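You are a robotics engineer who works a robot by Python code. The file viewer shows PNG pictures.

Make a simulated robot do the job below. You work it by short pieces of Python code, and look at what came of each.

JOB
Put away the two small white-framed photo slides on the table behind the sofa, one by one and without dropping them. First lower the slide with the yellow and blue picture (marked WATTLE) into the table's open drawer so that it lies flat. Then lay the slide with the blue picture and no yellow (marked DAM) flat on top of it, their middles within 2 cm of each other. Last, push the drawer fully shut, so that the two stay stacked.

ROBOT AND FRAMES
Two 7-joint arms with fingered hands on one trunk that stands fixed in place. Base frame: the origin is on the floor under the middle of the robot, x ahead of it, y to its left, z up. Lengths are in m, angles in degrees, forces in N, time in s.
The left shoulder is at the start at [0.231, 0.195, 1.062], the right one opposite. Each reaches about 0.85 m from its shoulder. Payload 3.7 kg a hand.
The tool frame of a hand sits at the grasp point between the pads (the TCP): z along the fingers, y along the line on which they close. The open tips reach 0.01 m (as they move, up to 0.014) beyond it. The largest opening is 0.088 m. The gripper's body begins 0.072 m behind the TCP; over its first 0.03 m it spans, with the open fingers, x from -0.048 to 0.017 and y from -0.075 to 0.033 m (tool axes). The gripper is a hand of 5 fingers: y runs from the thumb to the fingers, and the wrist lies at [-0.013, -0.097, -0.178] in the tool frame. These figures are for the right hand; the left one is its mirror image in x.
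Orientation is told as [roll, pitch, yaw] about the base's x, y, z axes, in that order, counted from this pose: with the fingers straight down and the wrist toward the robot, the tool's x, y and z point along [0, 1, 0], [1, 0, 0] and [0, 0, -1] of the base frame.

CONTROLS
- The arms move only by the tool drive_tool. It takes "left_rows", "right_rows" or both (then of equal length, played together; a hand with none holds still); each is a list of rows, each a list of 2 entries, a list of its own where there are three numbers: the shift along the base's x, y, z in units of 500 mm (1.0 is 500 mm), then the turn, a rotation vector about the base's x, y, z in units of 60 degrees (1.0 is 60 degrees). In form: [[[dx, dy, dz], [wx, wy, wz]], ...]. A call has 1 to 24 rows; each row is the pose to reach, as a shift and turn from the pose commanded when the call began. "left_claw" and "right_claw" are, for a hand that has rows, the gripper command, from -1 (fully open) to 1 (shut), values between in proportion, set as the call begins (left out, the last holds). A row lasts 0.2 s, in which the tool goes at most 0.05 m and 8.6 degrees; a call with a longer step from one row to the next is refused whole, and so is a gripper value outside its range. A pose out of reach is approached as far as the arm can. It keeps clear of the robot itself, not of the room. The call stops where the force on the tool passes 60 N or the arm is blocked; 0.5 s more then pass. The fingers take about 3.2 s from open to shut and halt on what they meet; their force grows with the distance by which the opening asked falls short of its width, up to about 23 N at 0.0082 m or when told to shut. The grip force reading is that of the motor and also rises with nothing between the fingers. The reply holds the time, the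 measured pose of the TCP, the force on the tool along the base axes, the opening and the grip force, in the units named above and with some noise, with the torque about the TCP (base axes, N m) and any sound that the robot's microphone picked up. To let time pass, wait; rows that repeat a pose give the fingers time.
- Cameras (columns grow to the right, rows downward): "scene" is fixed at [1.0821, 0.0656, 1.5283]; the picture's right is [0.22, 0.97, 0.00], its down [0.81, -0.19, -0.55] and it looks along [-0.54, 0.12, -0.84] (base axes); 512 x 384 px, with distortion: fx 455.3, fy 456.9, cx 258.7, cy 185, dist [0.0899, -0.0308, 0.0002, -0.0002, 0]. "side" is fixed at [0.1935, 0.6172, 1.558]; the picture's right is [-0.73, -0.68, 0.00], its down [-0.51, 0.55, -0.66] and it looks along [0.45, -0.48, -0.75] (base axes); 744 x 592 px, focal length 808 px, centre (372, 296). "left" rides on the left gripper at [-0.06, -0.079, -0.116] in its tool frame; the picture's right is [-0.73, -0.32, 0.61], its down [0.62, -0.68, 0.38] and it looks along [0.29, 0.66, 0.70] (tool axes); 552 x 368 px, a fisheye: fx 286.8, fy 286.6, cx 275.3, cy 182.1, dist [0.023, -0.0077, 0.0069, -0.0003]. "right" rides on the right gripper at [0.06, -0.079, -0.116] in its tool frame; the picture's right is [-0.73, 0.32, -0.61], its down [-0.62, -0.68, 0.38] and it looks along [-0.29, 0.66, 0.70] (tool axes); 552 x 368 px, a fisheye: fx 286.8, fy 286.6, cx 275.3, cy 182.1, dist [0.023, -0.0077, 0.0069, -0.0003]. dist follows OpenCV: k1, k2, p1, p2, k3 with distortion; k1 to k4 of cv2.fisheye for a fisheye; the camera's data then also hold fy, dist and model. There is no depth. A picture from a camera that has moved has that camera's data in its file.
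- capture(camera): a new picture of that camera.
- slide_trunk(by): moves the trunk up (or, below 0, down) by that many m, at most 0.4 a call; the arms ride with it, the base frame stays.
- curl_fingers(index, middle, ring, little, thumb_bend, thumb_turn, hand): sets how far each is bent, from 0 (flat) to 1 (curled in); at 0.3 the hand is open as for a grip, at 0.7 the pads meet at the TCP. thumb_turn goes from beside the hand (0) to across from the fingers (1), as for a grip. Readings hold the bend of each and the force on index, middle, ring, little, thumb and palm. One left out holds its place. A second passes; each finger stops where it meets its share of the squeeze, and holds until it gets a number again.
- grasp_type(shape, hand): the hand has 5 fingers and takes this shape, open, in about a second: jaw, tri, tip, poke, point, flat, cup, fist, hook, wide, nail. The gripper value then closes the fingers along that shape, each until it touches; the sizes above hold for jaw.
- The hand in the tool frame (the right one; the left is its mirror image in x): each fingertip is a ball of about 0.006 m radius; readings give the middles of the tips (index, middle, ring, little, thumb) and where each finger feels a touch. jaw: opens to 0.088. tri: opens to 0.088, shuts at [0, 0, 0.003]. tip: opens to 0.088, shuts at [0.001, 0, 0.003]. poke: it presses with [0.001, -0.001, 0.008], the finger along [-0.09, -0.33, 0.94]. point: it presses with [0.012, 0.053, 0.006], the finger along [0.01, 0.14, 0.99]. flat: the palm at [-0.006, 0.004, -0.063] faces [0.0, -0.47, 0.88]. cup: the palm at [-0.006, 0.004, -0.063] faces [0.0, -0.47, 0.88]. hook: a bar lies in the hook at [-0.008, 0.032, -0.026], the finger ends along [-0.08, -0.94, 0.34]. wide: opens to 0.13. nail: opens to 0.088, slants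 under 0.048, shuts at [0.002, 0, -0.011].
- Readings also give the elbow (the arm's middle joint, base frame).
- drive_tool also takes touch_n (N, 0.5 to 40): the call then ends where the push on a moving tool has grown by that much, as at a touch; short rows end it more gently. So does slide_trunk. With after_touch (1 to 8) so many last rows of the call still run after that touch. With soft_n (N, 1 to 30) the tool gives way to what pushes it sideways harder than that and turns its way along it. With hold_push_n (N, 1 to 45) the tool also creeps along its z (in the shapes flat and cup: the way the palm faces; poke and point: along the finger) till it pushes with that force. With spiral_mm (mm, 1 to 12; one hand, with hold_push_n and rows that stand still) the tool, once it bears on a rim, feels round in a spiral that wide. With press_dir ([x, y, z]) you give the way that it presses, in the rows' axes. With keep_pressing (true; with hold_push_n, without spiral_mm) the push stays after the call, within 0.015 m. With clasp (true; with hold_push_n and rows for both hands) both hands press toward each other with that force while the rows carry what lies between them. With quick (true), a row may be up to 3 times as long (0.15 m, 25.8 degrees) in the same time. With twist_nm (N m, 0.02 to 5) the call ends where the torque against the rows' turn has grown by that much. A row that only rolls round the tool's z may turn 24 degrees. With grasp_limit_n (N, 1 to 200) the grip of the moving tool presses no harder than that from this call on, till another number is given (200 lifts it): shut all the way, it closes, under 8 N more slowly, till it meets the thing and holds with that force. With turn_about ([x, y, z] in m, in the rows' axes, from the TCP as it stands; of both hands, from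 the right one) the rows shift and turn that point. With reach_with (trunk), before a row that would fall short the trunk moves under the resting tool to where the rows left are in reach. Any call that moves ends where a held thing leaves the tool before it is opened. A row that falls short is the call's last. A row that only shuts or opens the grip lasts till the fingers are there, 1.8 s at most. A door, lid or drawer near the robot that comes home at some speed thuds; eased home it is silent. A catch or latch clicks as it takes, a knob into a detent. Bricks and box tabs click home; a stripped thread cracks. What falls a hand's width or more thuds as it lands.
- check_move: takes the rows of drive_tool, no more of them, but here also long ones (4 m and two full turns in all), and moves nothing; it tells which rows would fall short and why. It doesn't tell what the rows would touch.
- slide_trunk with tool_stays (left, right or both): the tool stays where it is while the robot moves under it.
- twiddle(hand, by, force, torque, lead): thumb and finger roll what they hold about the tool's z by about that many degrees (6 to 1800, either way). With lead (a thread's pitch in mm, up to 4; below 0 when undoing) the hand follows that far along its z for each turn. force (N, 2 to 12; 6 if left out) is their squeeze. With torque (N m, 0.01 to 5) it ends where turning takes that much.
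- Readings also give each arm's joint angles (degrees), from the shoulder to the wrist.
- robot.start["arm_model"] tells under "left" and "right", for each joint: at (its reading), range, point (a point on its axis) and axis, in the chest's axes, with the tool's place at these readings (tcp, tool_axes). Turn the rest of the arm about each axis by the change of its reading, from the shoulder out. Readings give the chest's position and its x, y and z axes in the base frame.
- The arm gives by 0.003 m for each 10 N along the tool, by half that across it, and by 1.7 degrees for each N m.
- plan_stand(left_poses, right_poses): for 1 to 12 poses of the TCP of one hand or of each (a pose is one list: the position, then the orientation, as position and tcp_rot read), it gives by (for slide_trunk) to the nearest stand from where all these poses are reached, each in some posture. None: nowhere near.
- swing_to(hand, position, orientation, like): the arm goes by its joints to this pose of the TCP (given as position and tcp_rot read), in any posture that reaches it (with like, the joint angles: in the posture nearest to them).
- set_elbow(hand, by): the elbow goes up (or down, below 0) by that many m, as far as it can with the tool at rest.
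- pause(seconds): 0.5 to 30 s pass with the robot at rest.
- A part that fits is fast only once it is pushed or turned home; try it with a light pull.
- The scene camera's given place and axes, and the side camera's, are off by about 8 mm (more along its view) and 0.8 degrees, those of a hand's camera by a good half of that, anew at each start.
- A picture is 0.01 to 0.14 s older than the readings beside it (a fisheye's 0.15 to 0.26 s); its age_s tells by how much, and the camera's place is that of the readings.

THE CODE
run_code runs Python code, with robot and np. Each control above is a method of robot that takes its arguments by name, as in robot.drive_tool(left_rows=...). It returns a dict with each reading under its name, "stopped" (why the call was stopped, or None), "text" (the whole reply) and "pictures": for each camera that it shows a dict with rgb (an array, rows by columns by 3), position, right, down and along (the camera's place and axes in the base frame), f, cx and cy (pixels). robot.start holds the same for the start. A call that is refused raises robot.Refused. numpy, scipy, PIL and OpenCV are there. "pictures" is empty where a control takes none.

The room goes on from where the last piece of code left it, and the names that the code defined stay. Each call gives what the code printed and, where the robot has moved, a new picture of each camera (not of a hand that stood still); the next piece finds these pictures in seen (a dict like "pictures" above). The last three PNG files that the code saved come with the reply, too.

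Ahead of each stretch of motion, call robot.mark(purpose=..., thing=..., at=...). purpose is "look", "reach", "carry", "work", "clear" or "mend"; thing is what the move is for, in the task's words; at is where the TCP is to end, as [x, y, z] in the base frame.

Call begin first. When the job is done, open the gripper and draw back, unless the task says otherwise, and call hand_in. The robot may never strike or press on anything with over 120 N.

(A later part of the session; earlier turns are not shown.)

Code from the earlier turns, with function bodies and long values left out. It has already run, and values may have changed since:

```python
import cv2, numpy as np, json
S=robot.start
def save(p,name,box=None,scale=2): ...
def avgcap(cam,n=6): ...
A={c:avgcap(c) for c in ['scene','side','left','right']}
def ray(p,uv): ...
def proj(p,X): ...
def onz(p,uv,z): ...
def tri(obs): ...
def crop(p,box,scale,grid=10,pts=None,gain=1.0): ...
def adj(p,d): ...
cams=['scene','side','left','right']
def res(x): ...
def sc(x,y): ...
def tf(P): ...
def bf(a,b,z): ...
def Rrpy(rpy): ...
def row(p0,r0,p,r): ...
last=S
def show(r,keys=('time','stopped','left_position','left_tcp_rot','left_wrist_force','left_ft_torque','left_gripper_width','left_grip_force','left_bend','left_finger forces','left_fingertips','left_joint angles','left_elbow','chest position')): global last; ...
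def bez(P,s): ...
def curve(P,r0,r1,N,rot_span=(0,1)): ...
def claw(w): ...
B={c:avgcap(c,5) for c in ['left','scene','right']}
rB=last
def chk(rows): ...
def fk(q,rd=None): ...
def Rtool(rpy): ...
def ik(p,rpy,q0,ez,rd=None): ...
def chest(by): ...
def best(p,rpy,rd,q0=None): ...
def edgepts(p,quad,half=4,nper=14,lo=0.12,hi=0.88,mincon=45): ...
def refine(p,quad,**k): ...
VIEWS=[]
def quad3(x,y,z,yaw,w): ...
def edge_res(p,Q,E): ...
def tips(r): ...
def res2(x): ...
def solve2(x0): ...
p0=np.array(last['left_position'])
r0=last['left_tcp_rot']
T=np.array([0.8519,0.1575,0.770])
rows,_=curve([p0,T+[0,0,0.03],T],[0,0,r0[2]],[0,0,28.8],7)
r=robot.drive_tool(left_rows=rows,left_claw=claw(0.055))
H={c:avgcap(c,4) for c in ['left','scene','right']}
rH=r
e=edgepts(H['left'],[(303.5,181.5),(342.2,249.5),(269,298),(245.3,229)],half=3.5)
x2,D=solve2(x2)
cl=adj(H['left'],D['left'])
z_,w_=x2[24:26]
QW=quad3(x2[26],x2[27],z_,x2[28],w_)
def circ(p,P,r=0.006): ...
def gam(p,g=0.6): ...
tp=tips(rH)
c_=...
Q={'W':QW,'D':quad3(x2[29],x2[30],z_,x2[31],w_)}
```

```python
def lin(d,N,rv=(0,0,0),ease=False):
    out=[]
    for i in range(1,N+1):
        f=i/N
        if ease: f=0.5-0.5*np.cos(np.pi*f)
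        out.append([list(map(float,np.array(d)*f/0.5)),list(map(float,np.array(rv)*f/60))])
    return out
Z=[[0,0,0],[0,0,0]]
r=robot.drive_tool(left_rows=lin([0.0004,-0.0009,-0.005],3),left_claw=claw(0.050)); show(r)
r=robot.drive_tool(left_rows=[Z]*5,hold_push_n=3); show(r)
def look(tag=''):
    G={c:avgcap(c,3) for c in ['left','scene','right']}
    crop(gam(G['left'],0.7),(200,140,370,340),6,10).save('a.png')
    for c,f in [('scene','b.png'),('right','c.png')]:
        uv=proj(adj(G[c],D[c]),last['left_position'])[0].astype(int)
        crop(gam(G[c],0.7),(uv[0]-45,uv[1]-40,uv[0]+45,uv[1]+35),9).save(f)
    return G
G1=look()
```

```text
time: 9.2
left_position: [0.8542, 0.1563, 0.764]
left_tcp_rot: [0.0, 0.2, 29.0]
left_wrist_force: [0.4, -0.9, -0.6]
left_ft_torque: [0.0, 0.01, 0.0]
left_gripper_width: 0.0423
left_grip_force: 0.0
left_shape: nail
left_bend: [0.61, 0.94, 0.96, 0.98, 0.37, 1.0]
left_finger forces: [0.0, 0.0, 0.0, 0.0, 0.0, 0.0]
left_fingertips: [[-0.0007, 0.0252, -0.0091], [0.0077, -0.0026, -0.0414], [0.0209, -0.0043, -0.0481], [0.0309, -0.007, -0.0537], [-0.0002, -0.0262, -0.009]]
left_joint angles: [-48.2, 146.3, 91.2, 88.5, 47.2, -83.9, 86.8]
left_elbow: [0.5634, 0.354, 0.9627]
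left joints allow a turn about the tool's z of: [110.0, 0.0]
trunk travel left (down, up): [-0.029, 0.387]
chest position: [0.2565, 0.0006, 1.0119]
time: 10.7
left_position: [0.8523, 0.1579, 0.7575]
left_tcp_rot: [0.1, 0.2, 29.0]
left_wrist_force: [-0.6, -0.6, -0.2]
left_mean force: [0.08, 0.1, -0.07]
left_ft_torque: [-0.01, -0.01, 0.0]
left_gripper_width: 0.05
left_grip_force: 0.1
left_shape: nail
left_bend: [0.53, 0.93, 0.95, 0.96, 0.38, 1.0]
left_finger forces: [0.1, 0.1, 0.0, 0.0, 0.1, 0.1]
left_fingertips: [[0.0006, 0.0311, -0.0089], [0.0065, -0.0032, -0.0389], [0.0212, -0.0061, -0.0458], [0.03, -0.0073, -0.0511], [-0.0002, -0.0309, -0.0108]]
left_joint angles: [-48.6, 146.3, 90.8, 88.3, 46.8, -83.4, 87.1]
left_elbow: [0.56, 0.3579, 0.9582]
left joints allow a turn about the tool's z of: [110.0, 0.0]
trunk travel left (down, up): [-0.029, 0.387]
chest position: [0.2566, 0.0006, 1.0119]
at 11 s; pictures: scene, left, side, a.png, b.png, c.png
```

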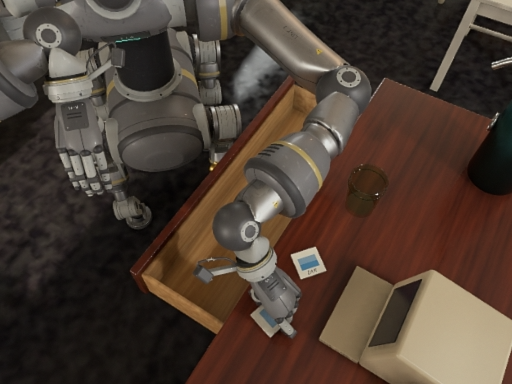

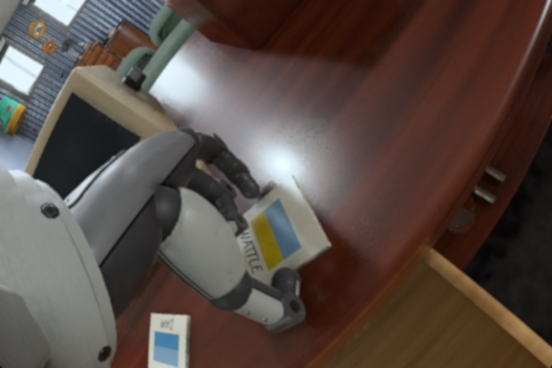

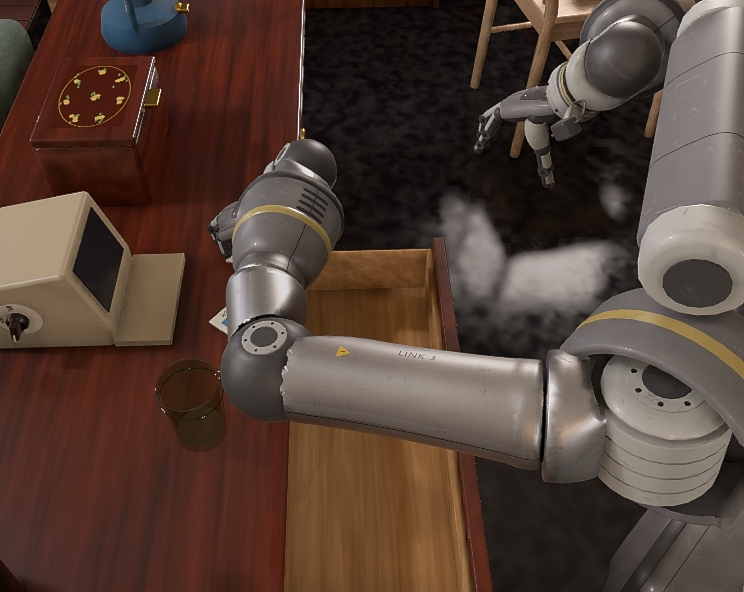

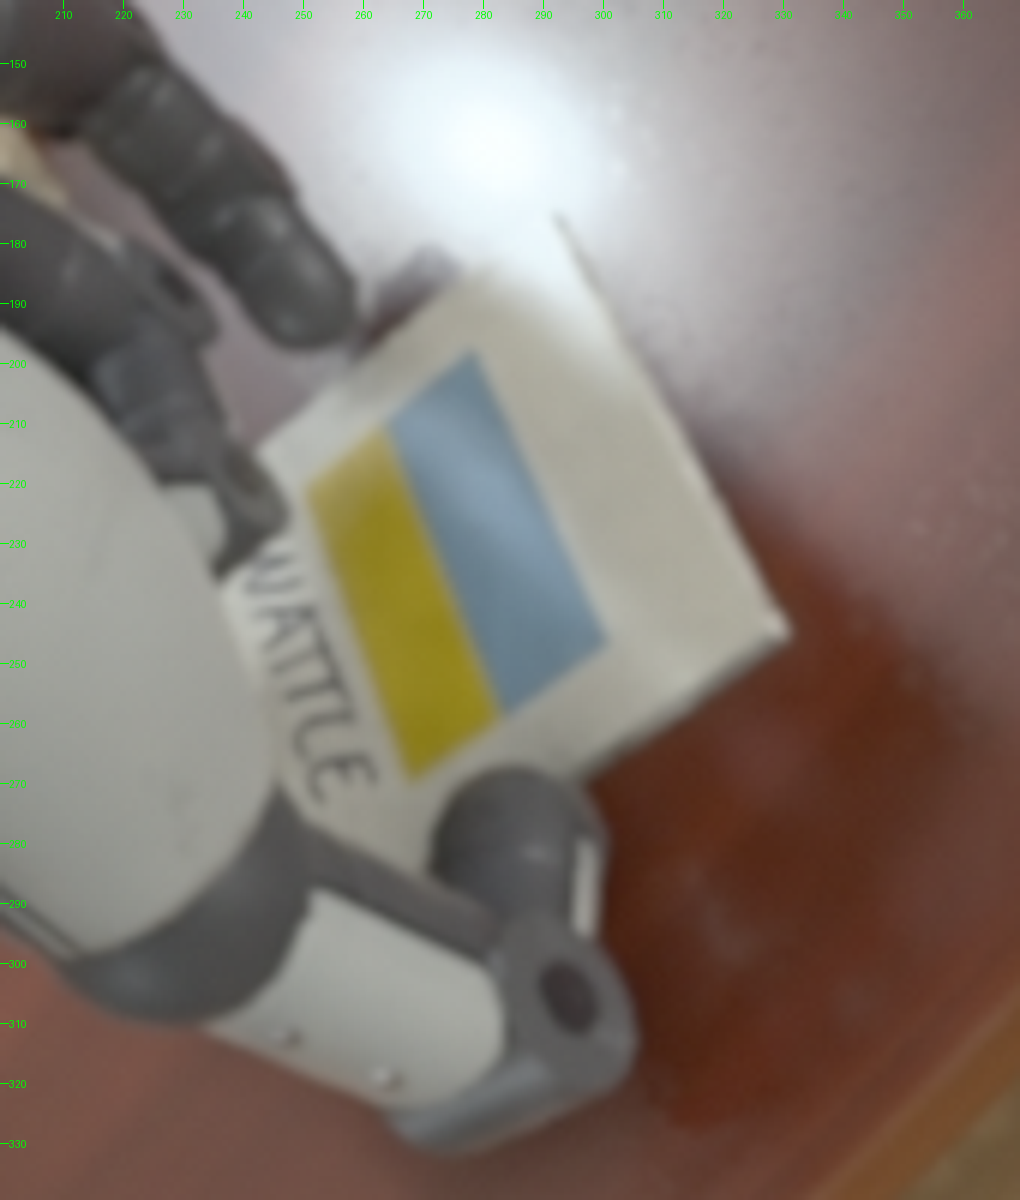

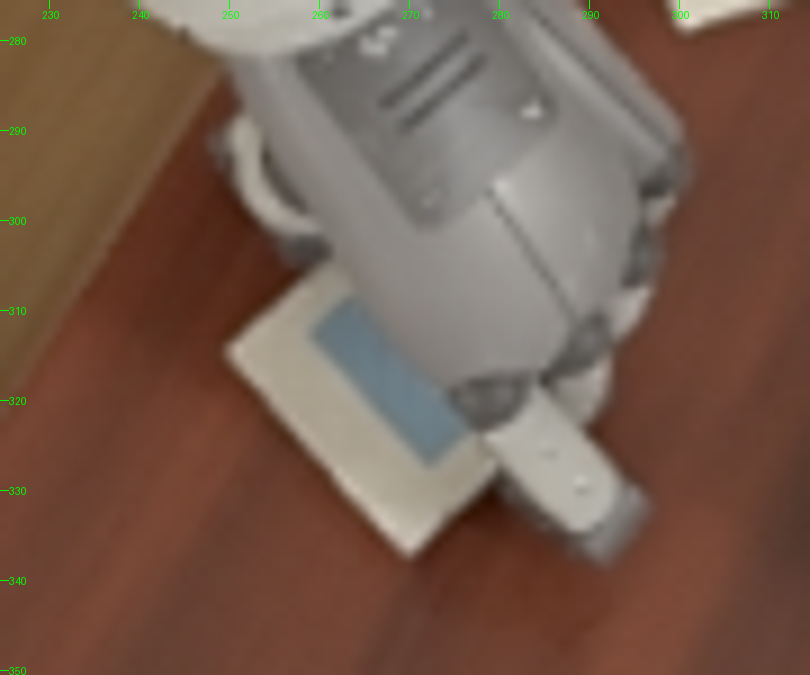

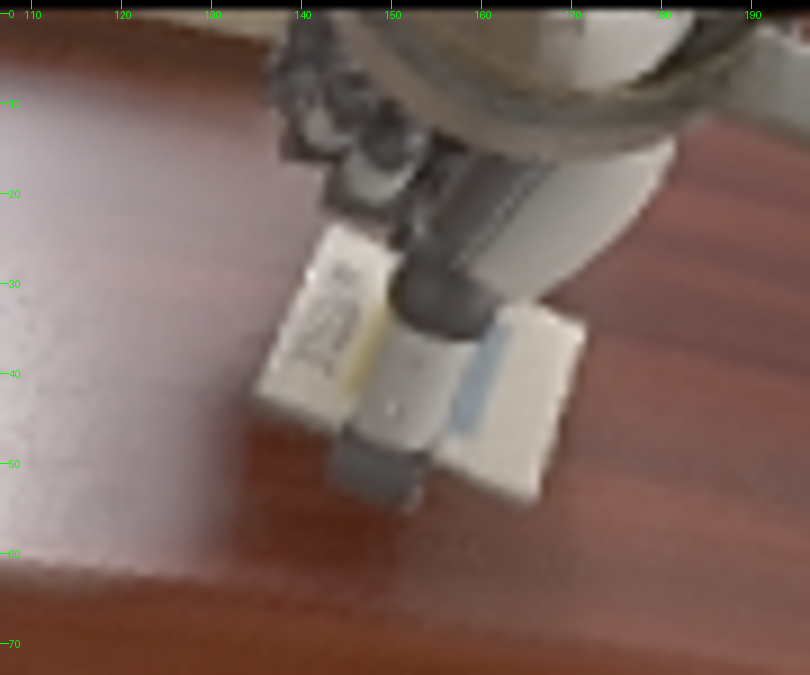

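```python
rG=last
e=edgepts(G1['left'],[(292,175),(331.5,245),(256,295),(232,224)],half=3.5)
e[1]=e[1][e[1][:,0]>301]; e[2]=e[2][(e[2][:,1]<256)&(e[2][:,1]>238)] if len(e[2]) else e[2]; e[3]=e[3][(e[3][:,0]<272)&(e[3][:,0]>245)] if len(e[3]) else e[3]
print([len(a) for a in e])
VIEWS.append(('left',G1['left'],'W',e))
TIPS=[('left',B['left'],tips(rB)[0],(253.5,187.5),1.0),('left',B['left'],tips(rB)[4],(295.3,291.7),1.5),('left',G1['left'],tips(rG)[0],(249.7,188.5),0.7),('left',G1['left'],tips(rG)[4],(285,281.3),1.0)]
x2,D=solve2(x2)
z_,w_=x2[24:26]; QW=quad3(x2[26],x2[27],z_,x2[28],w_)
Q={'W':QW,'D':quad3(x2[29],x2[30],z_,x2[31],w_)}
for c,p,s_,E in VIEWS[-4:]: print(c,s_,np.round(edge_res(adj(p,D[c]),Q[s_],E)-x2[32+cams.index(c)],1))
print((np.r_[x2[26:28],z_]-np.array(rG['left_position']))@Rtool(rG['left_tcp_rot']))
for p,r in [(A['left'],S),(B['left'],rB),(H['left'],rH),(G1['left'],rG)]:
    Rt=Rtool(r['left_tcp_rot']); print((p['position']-r['left_position'])@Rt, p['along']@Rt)
```

```text
[9, 5, 0, 7]
230.1911669044303 375
z,w [0.7628 0.0494] [0.0008 0.0002]
W [0.8517 0.1564] -149.9648835328204 [0.0004 0.0007]
D [0.7725 0.2461] 96.09898989287704 [0.0004 0.0007]
[-0.3677 -0.394  -0.6395 -0.1644]
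[[ 0.0099 -0.0014 -0.0059  0.0044  0.0078 -0.0033]
 [ 0.0019 -0.0071  0.009   0.0021  0.0009 -0.0128]
 [-0.001  -0.0025 -0.0063 -0.011   0.0136 -0.0069]
 [ 0.0031 -0.0036 -0.0002  0.0073  0.0023 -0.0062]]
[array([-0.214 , -0.1265,  0.7306]), array([-0.1984, -0.1273,  0.7294]), array([-0.1909, -0.1163,  0.636 ]), array([-0.2422,  0.1767,  0.6799])]
[array([ 0.5062, -2.6003]), array([-0.4213, -1.2135]), array([-0.121 ,  1.3391]), array([-0.4206, -0.7332])]
left W [-0.2 -0.1  0.  -0.   0.1  0.2  0.3  0.2  0.5  0.4  0.6  0.6  0.8  0.7 -0.9 -0.8 -0.8 -0.8 -0.6 -0.9 -0.8 -0.7 -0.7 -0.7 -0.4 -0.4 -0.3 -0.3 -1.2 -1.  -0.8
 -0.9 -0.7 -0.6 -0.6 -0.5 -0.4 -0.3 -0.3 -0.1 -0.1 -0.1  0.4  0.3  0.2  0.4  0.2  0.5  0.5  0.4  0.6  0.5  0.6  0.6  0.5  0.6]
left D [-0.2 -0.1  0.  -0.  -0.1 -0.  -0.  -0.1 -0.2 -0.2 -0.1 -0.1 -0.   0.   0.1 -0.   0.1 -0.   0.1  0.  -0.  -0.   0.1  0.2  0.1  0.4  0.3  0.2 -0.6 -0.2  0.2
  0.5  0.1  0.1]
left W [ 0.9  0.6  0.7 -0.2  0.2 -0.2 -0.2 -0.4 -0.2 -0.3 -0.1 -0.3 -0.1  1.3  2.3  2.4  2.7  2.7  1.5  1.7 -0.5 -0.3 -0.2 -0.1  0.1  0.1  0.2  0.3  0.5  0.6  0.7
 -1.7 -1.8 -1.8 -1.6 -1.8]
left W [ 0.6 -0.7 -1.  -1.  -0.9 -1.  -0.7 -0.6 -0.5 -0.2 -0.1 -1.9 -1.6  0.3  1.   1.3  1.1  1.5  1.3  1.3  1.4]
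[-0.001  -0.0012 -0.0053]
[-0.0593 -0.0758 -0.1166] [0.29   0.6572 0.6956]
[-0.0595 -0.0798 -0.1167] [0.2887 0.6581 0.6955]
[-0.0591 -0.0788 -0.1177] [0.2887 0.6606 0.6931]
[-0.0599 -0.079  -0.1166] [0.2895 0.6575 0.6955]
at 11 s; pictures: none, as the robot has not moved
```

```python
r=robot.drive_tool(left_rows=[Z]*6,hold_push_n=3); show(r); rG2=r
G2=look()
```

```text
time: 12.0
left_position: [0.8519, 0.1562, 0.7567]
left_tcp_rot: [0.0, 0.2, 29.0]
left_wrist_force: [0.5, 0.4, 2.6]
left_mean force: [0.33, -0.03, 2.26]
left_ft_torque: [0.01, -0.05, -0.02]
left_gripper_width: 0.0497
left_grip_force: 0.0
left_shape: nail
left_bend: [0.53, 0.93, 0.95, 0.96, 0.38, 1.0]
left_finger forces: [1.4, 0.0, 0.0, 0.0, 1.2, 0.0]
left_fingertips: [[-0.0003, 0.032, -0.01], [0.0065, -0.0032, -0.0389], [0.0212, -0.0061, -0.0458], [0.03, -0.0073, -0.0511], [0.0001, -0.0316, -0.0095]]
left_touch: [[-0.0027, 0.0309, -0.0033], -, -, -, [0.0023, -0.0282, -0.0025]]
left_joint angles: [-48.7, 146.4, 90.7, 88.2, 46.7, -83.2, 87.2]
left_elbow: [0.5597, 0.3529, 0.958]
left joints allow a turn about the tool's z of: [110.0, 0.0]
trunk travel left (down, up): [-0.029, 0.387]
chest position: [0.2563, 0.0005, 1.0119]
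at 12 s; pictures: scene, side, a.png, b.png, c.png
```

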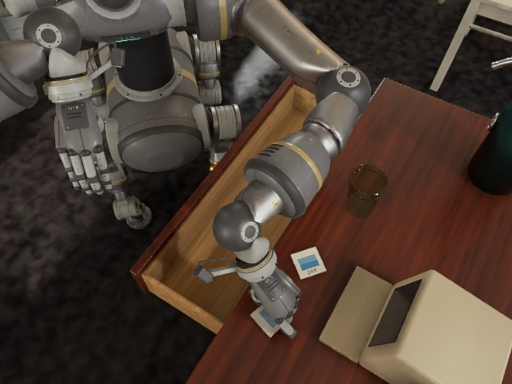

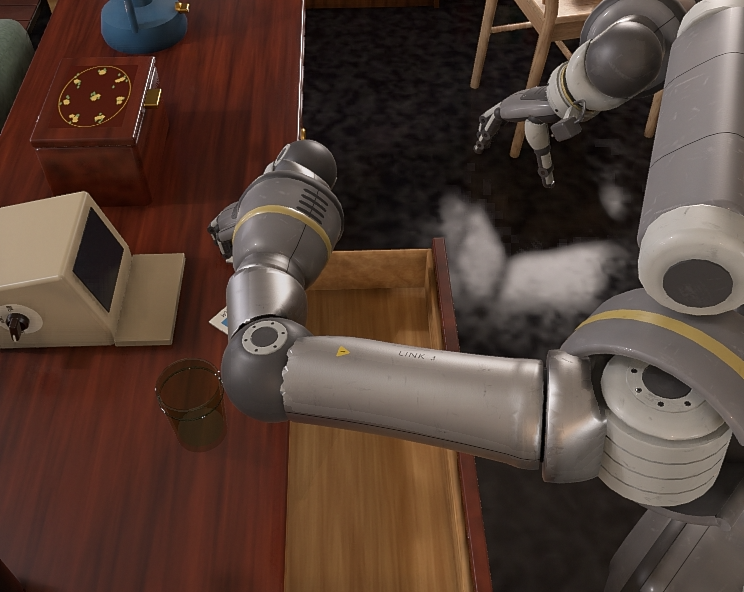

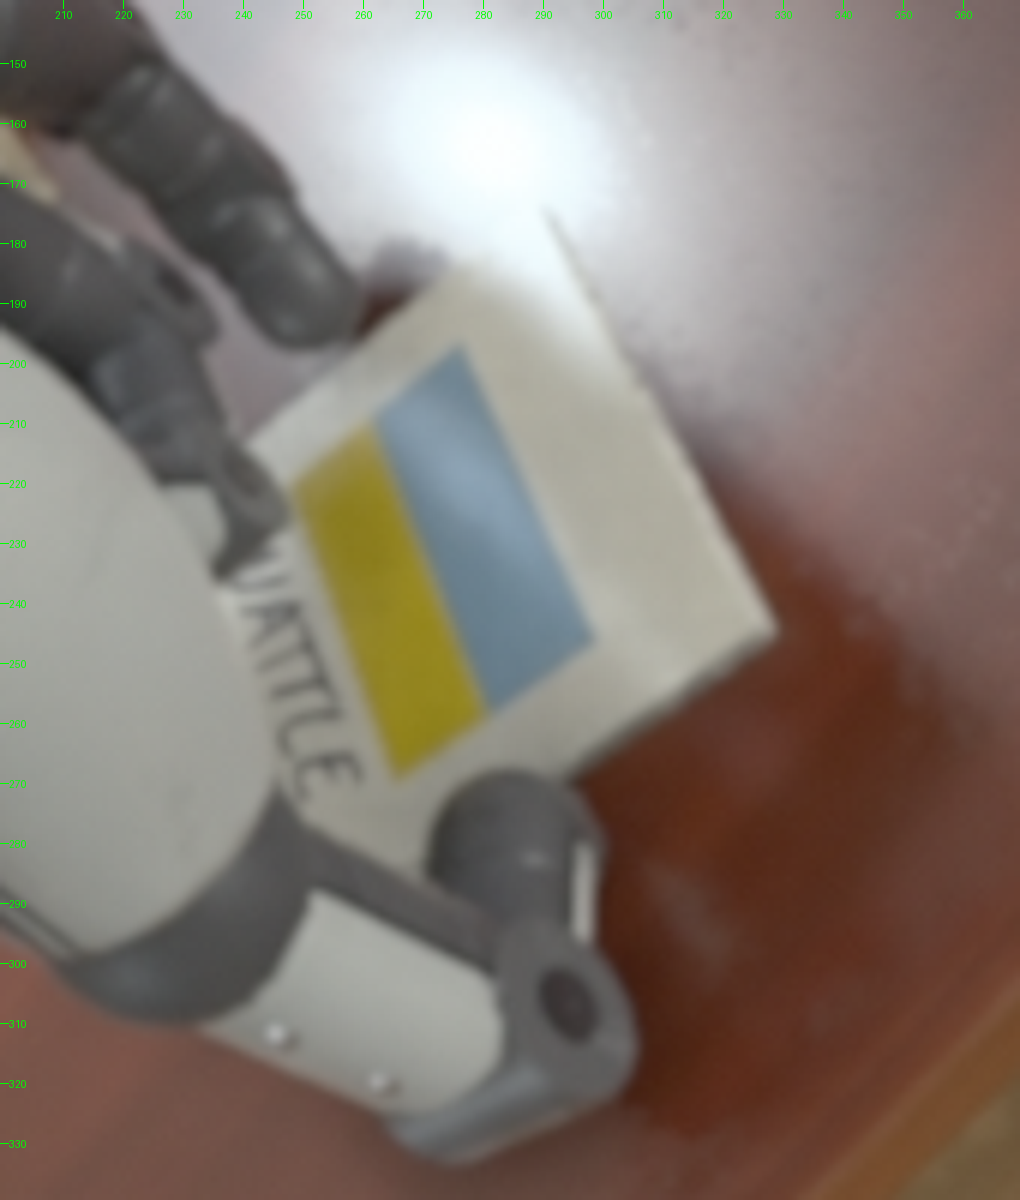

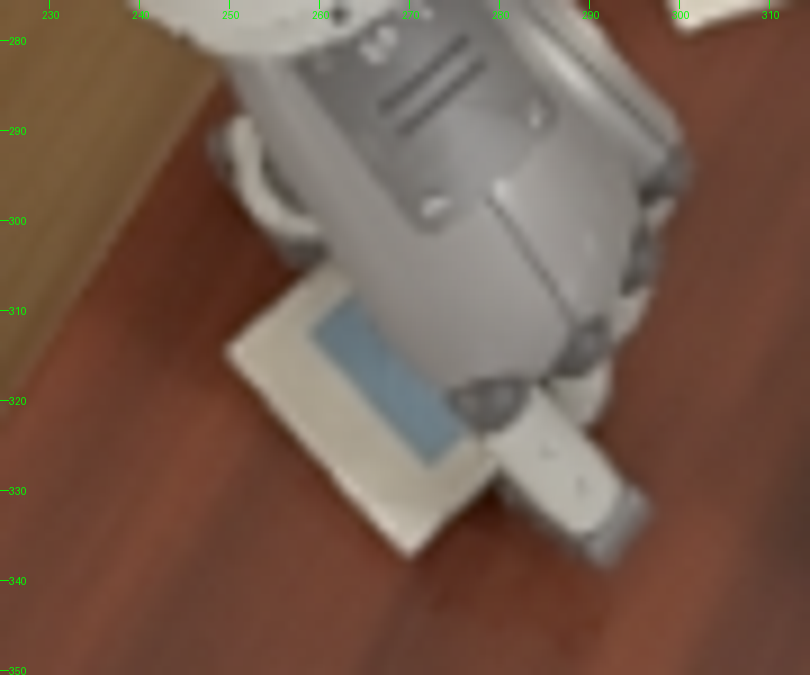

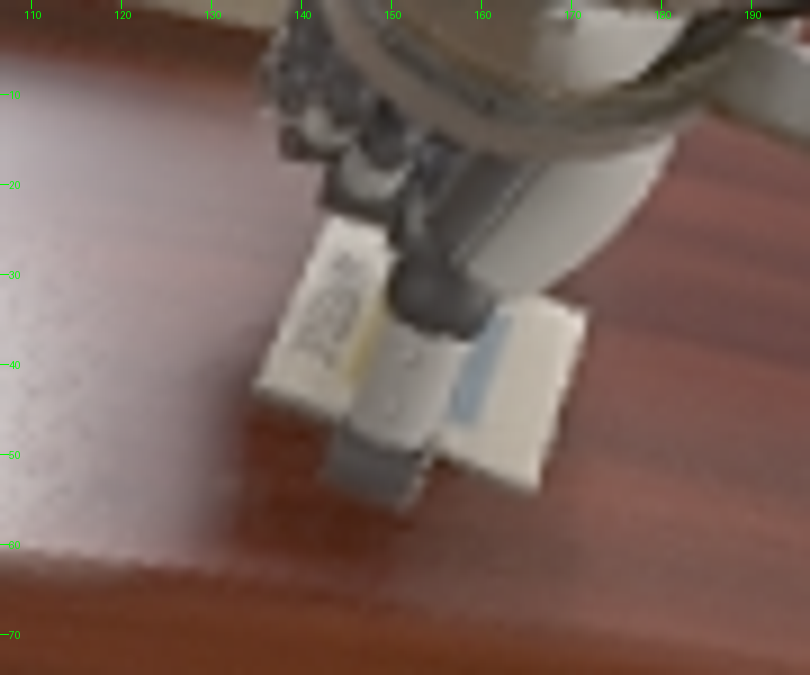

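```python
r=robot.drive_tool(left_rows=[Z]*4,left_claw=1,grasp_limit_n=5,hold_push_n=3); show(r); rG3=r
G3=look()
```

```text
time: 13.4
left_position: [0.8527, 0.1576, 0.7569]
left_tcp_rot: [0.0, 0.2, 29.0]
left_wrist_force: [-0.9, -0.9, 3.2]
left_mean force: [-0.72, -0.02, 3.06]
left_ft_torque: [-0.03, 0.03, 0.0]
left_gripper_width: 0.0441
left_grip_force: 5.2
left_shape: nail
left_bend: [0.56, 0.97, 0.98, 0.99, 0.38, 1.0]
left_finger forces: [5.8, 0.1, 0.0, 0.1, 6.7, 0.1]
left_fingertips: [[0.0003, 0.0288, -0.0115], [0.0072, -0.0028, -0.0456], [0.0208, -0.006, -0.0517], [0.0303, -0.0076, -0.0559], [-0.0007, -0.0273, -0.0108]]
left_touch: [[0.0022, 0.0264, -0.0062], -, -, -, [0.0015, -0.0245, -0.0046]]
left_joint angles: [-48.8, 146.4, 90.7, 88.2, 46.7, -83.1, 87.2]
left_elbow: [0.5597, 0.3529, 0.958]
left joints allow a turn about the tool's z of: [110.0, 0.0]
trunk travel left (down, up): [-0.029, 0.387]
chest position: [0.2562, 0.0005, 1.012]
at 13 s; pictures: scene, left, side, a.png, b.png, c.png
```

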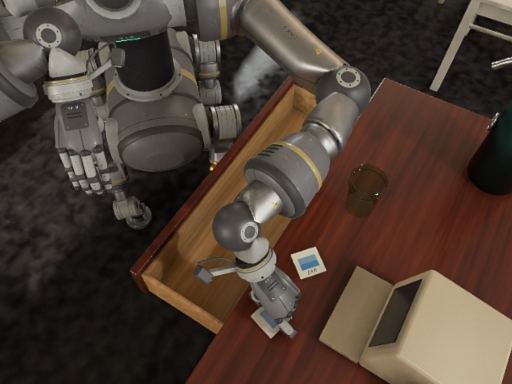

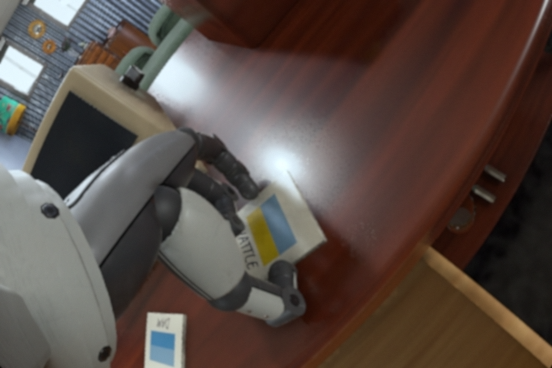

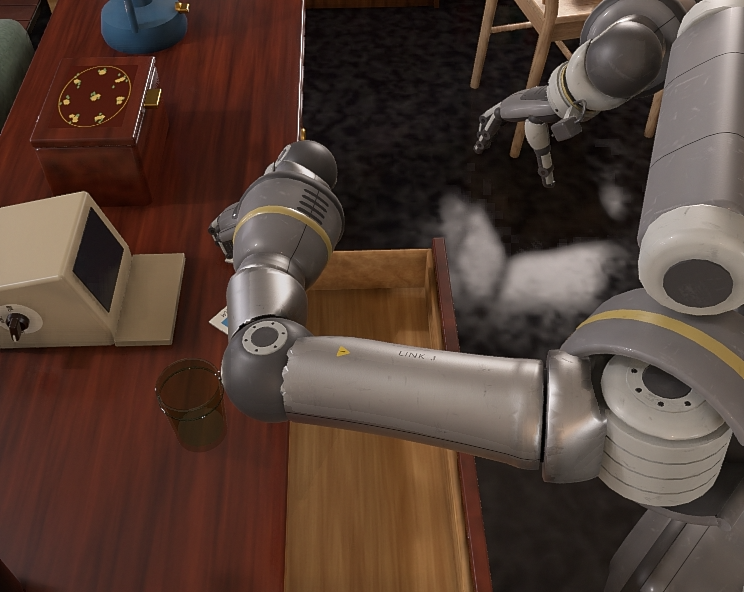

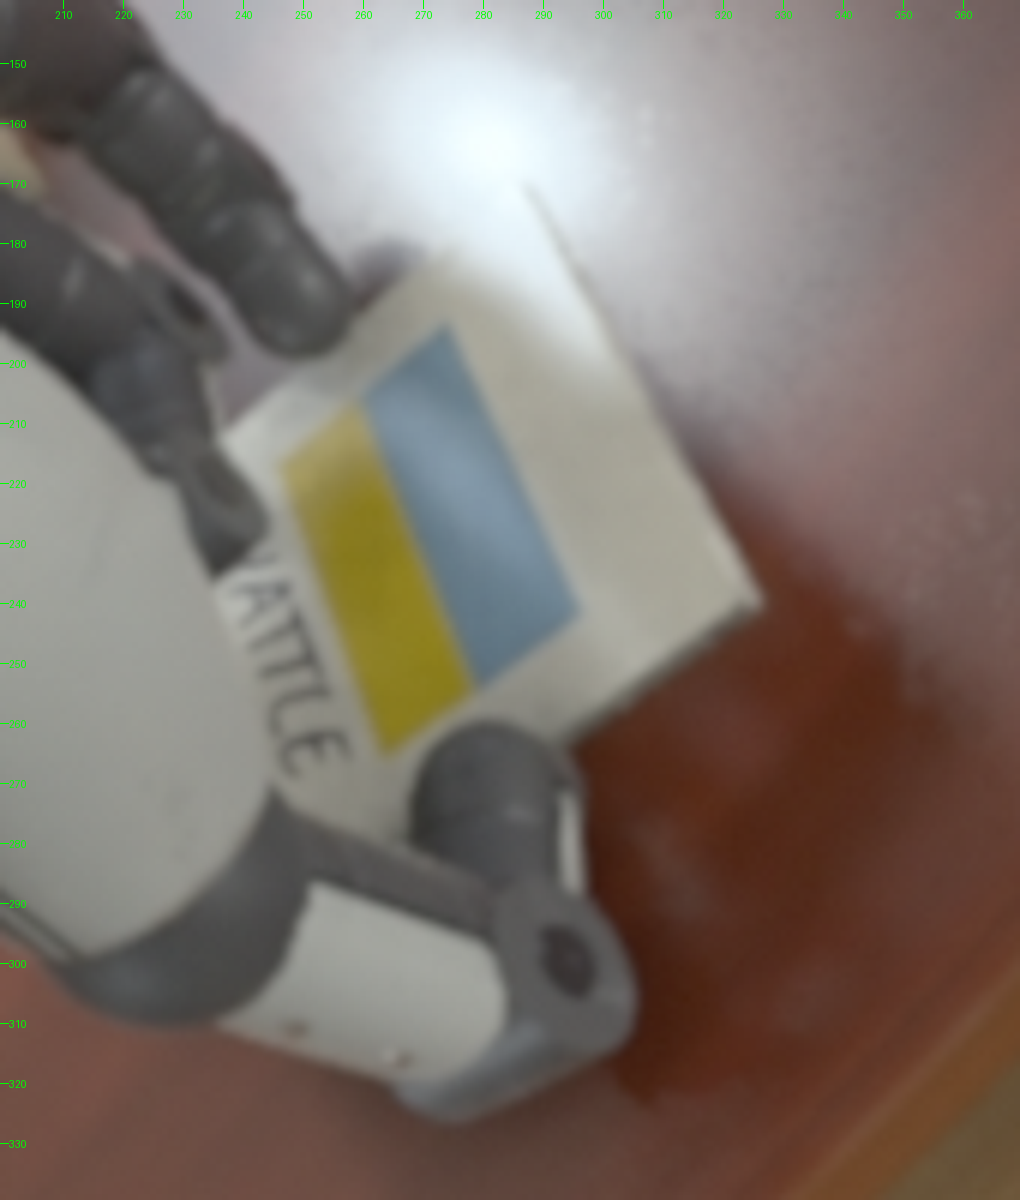

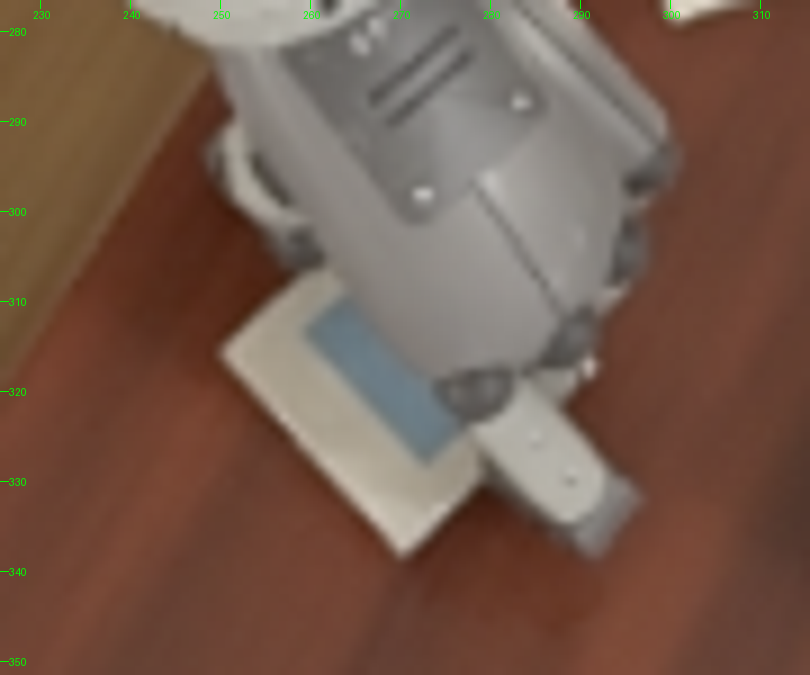

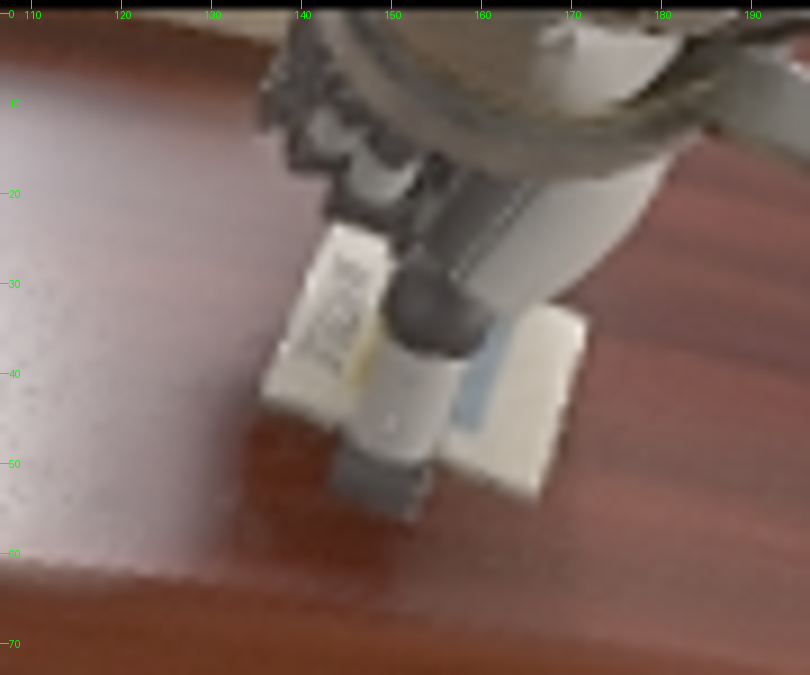

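```python
PL=bf(-0.095,0.075,0.633); print(PL)
robot.mark(purpose='carry',thing='slide with the yellow and blue picture (WATTLE)',at=[float(v) for v in PL])
rows=[[[0,0,h/0.5],[0,0,0]] for h in (0.003,0.009,0.016)]
r=robot.drive_tool(left_rows=rows); show(r); rG4=r
G4=look()
```

```text
[0.6386 0.1496 0.633 ]
time: 14.4
left_position: [0.8519, 0.1571, 0.7711]
left_tcp_rot: [0.1, 0.2, 29.0]
left_wrist_force: [0.5, -0.2, 1.1]
left_ft_torque: [0.0, 0.0, 0.0]
left_gripper_width: 0.044
left_grip_force: 5.1
left_shape: nail
left_bend: [0.56, 0.99, 1.0, 1.0, 0.38, 1.0]
left_finger forces: [5.1, 0.0, 0.0, 0.0, 5.2, 0.0]
left_fingertips: [[0.0003, 0.0288, -0.0115], [0.0061, -0.0022, -0.0479], [0.021, -0.0054, -0.0526], [0.0301, -0.0057, -0.0565], [-0.0007, -0.0273, -0.0108]]
left_touch: [[0.0041, 0.0258, -0.0056], -, -, -, [0.0023, -0.0239, -0.0049]]
left_joint angles: [-47.2, 146.3, 91.0, 88.6, 48.0, -84.3, 86.6]
left_elbow: [0.5589, 0.3542, 0.9656]
left joints allow a turn about the tool's z of: [110.0, 0.0]
trunk travel left (down, up): [-0.029, 0.387]
chest position: [0.2565, 0.0006, 1.0119]
at 14 s; pictures: scene, left, side, a.png, b.png, c.png
```

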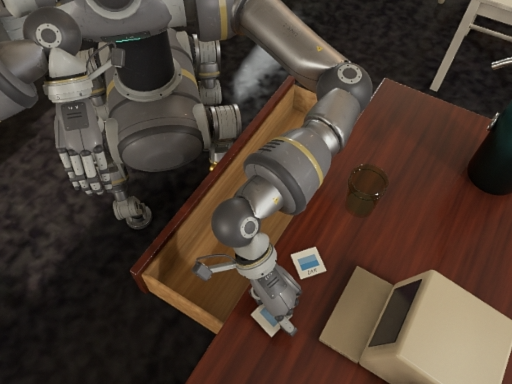

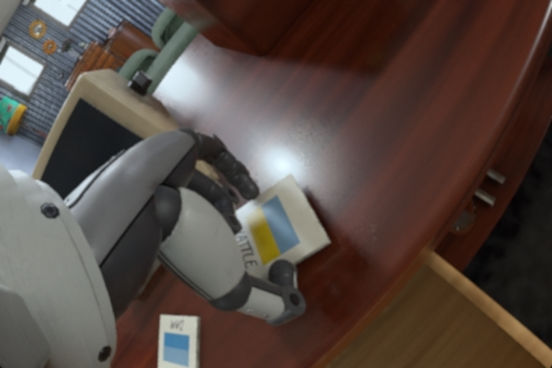

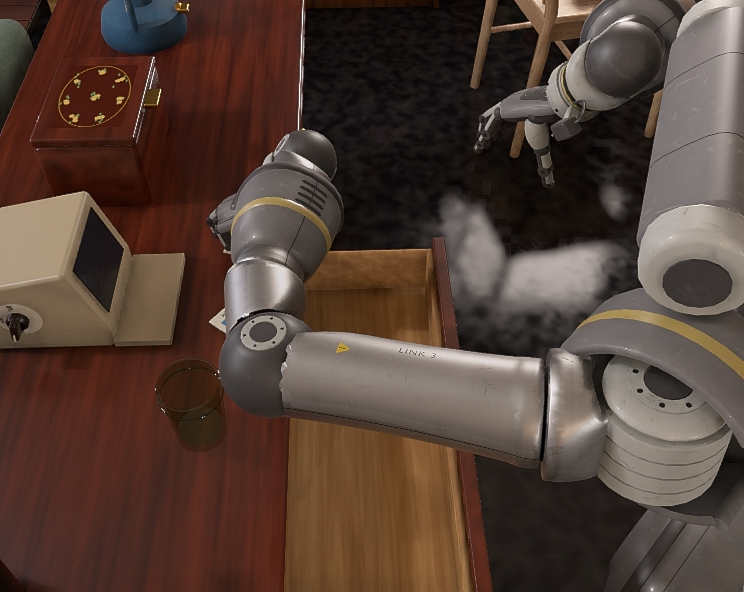

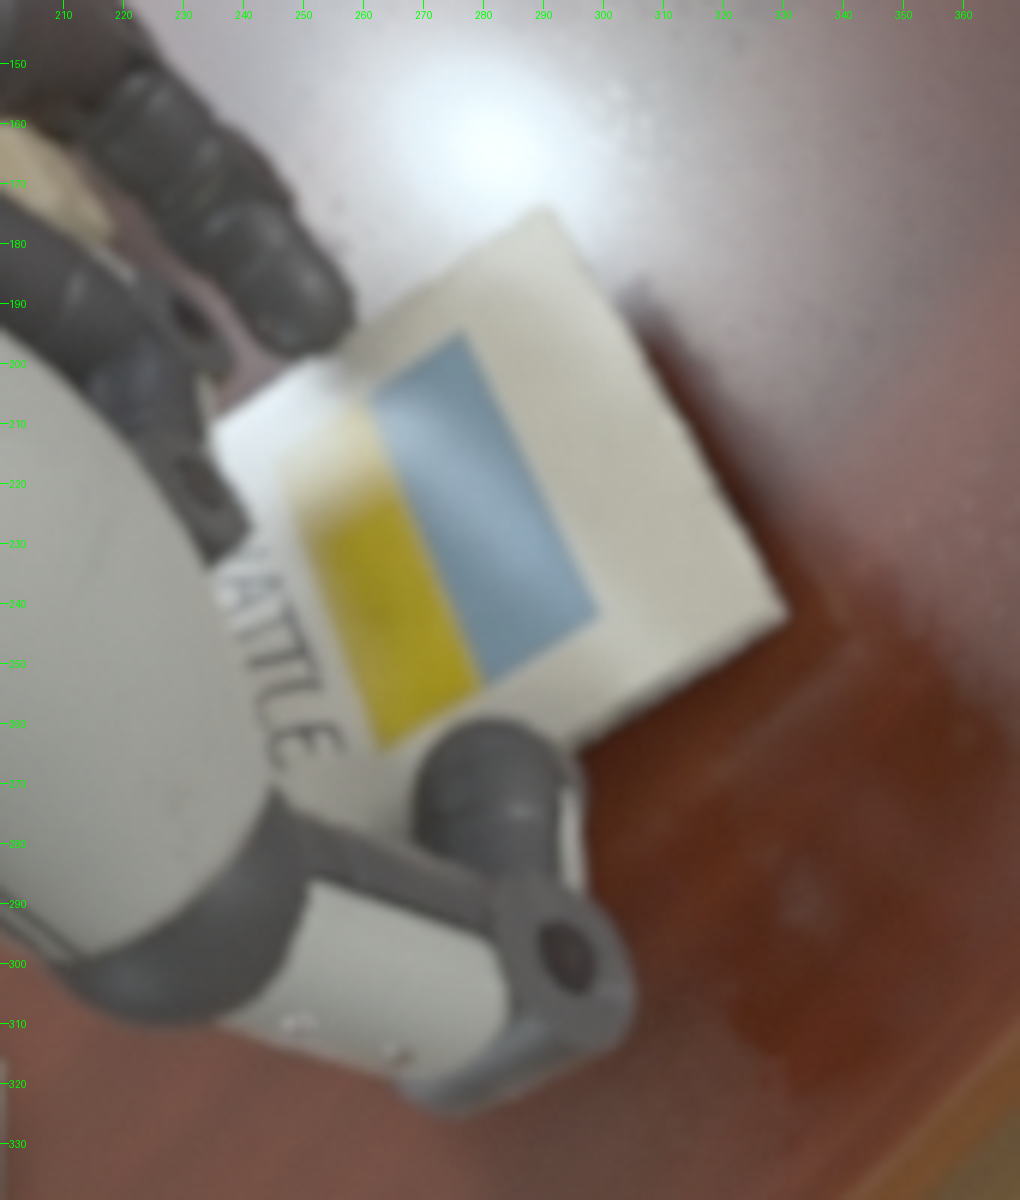

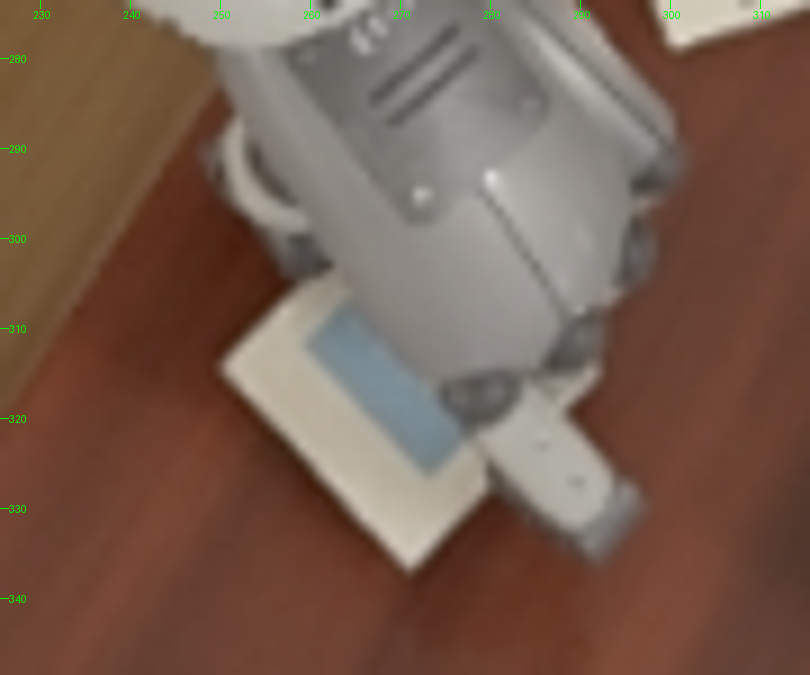

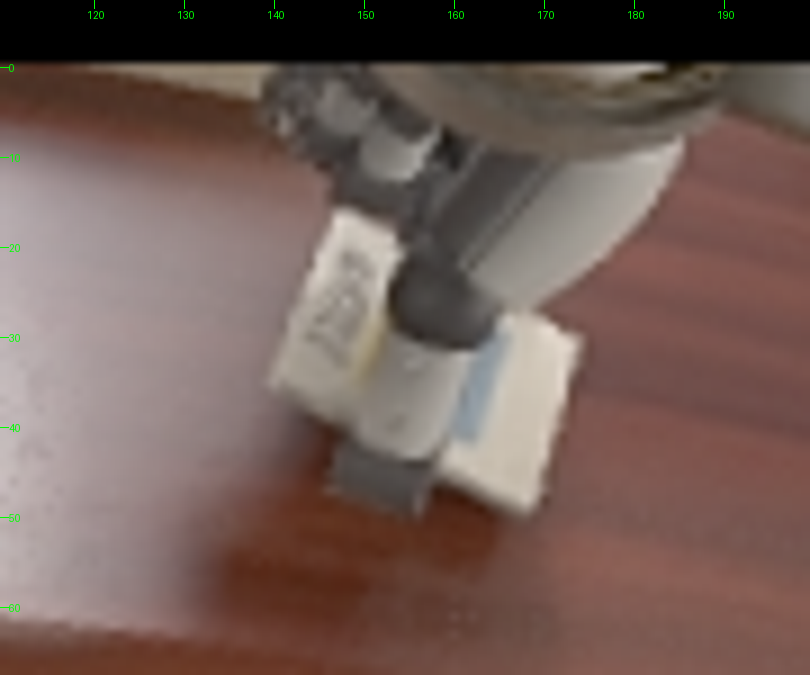

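```python
cs=adj(A['scene'],D['scene'])
print('siphon base',onz(cs,(494,170),0.76))
for z in [0.95,1.0,1.05,1.1]: print('nozzle',onz(cs,(492,66),z))
p0=np.array([0.852,0.157,0.7712]); y0=29.0
T=PL.copy();T[2]=0.658
def at(P,z): Q=np.array(P,float).copy();Q[2]=z;return Q
rows,pts=curve([p0,p0+[-0.015,0,0.05],at(0.75*T+0.25*p0,0.81),at(T,0.83),at(T,0.78),T],[0,0,y0],[0,0,-45],24,rot_span=(0.0,0.72))
for q,w in zip(pts,rows): print(tf(q),round(y0+w[1][2]*60,1))
chk(rows+[row(p0,[0,0,y0],at(T,0.625),[0,0,-45])][:0])
chk(rows[1:]+[row(p0,[0,0,y0],at(T,0.625),[0,0,-45])])
print(proj(adj(G4['right'],D['right']),PL),proj(cs,PL))
```

```text
siphon base [0.6574 0.677  0.76  ]
nozzle [0.5507 0.6397 0.95  ]
nozzle [0.5966 0.5913 1.    ]
nozzle [0.6425 0.5429 1.05  ]
nozzle [0.6883 0.4946 1.1   ]
[ 0.0606 -0.0706  0.7726] 28.6
[ 0.0592 -0.0693  0.7766] 27.2
[ 0.056  -0.0662  0.7823] 25.1
[ 0.0503 -0.0609  0.7886] 22.1
[ 0.0423 -0.0533  0.7945] 18.4
[ 0.032  -0.0436  0.7996] 13.9
[ 0.02   -0.0324  0.8038] 8.9
[ 0.0065 -0.0197  0.8071] 3.3
[-0.0083 -0.0059  0.8094] -2.7
[-0.0239  0.0087  0.8106] -9.1
[-0.0402  0.0238  0.8101] -15.7
[-0.0565  0.0391  0.807 ] -22.4
[-0.0719  0.0534  0.7989] -29.1
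[-0.0836  0.0644  0.7839] -35.7
[-0.09    0.0703  0.7644] -42.1
[-0.0929  0.073   0.7445] -45.0
[-0.0941  0.0742  0.7257] -45.0
[-0.0947  0.0747  0.7087] -45.0
[-0.0949  0.0749  0.6938] -45.0
[-0.095   0.075   0.6812] -45.0
[-0.095   0.075   0.6712] -45.0
[-0.095   0.075   0.6639] -45.0
[-0.095   0.075   0.6595] -45.0
[-0.095  0.075  0.658] -45.0
every row is in reach
every row is in reach
[[ 45.1223 168.4294]] [[242.4218 240.3486]]
at 14 s; pictures: scene, side
```

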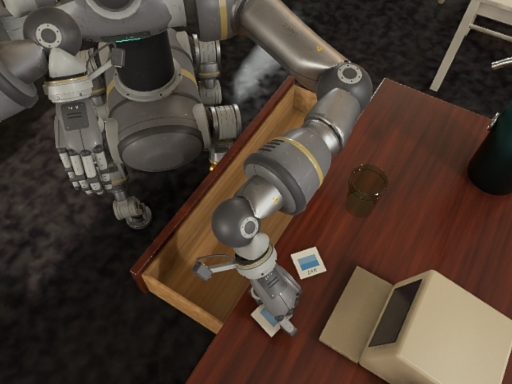

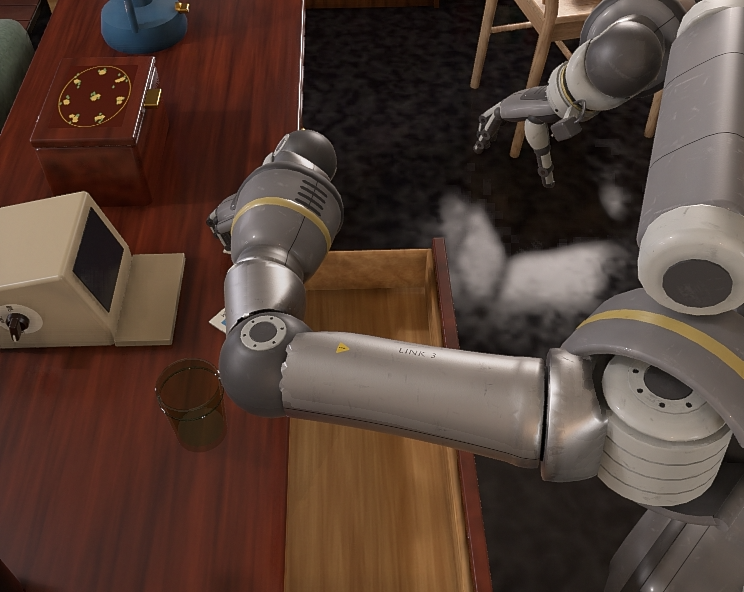

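```python
r=robot.drive_tool(left_rows=rows); show(r); rG5=r
G5=look()
```

```text
time: 19.5
left_position: [0.6394, 0.1498, 0.6561]
left_tcp_rot: [0.0, -0.1, -44.7]
left_wrist_force: [-0.3, 0.0, 0.5]
left_ft_torque: [-0.02, 0.01, 0.0]
left_gripper_width: 0.044
left_grip_force: 4.9
left_shape: nail
left_bend: [0.56, 0.99, 1.0, 1.0, 0.38, 1.0]
left_finger forces: [5.1, 0.0, 0.1, 0.0, 5.2, 0.0]
left_fingertips: [[-0.0018, 0.0296, -0.011], [0.0061, -0.0022, -0.0479], [0.021, -0.0037, -0.0535], [0.0305, -0.0052, -0.0578], [-0.0005, -0.0277, -0.0113]]
left_touch: [[0.0032, 0.0274, -0.0053], -, -, -, [0.0025, -0.0232, -0.0057]]
left_joint angles: [-49.7, 117.7, 67.8, 124.6, 44.9, -35.6, 37.8]
left_elbow: [0.4466, 0.4762, 0.9607]
left joints allow a turn about the tool's z of: [10.0, -120.0]
trunk travel left (down, up): [-0.029, 0.387]
chest position: [0.2559, 0.0006, 1.012]
at 20 s; pictures: scene, left, side, a.png, b.png, c.png
```

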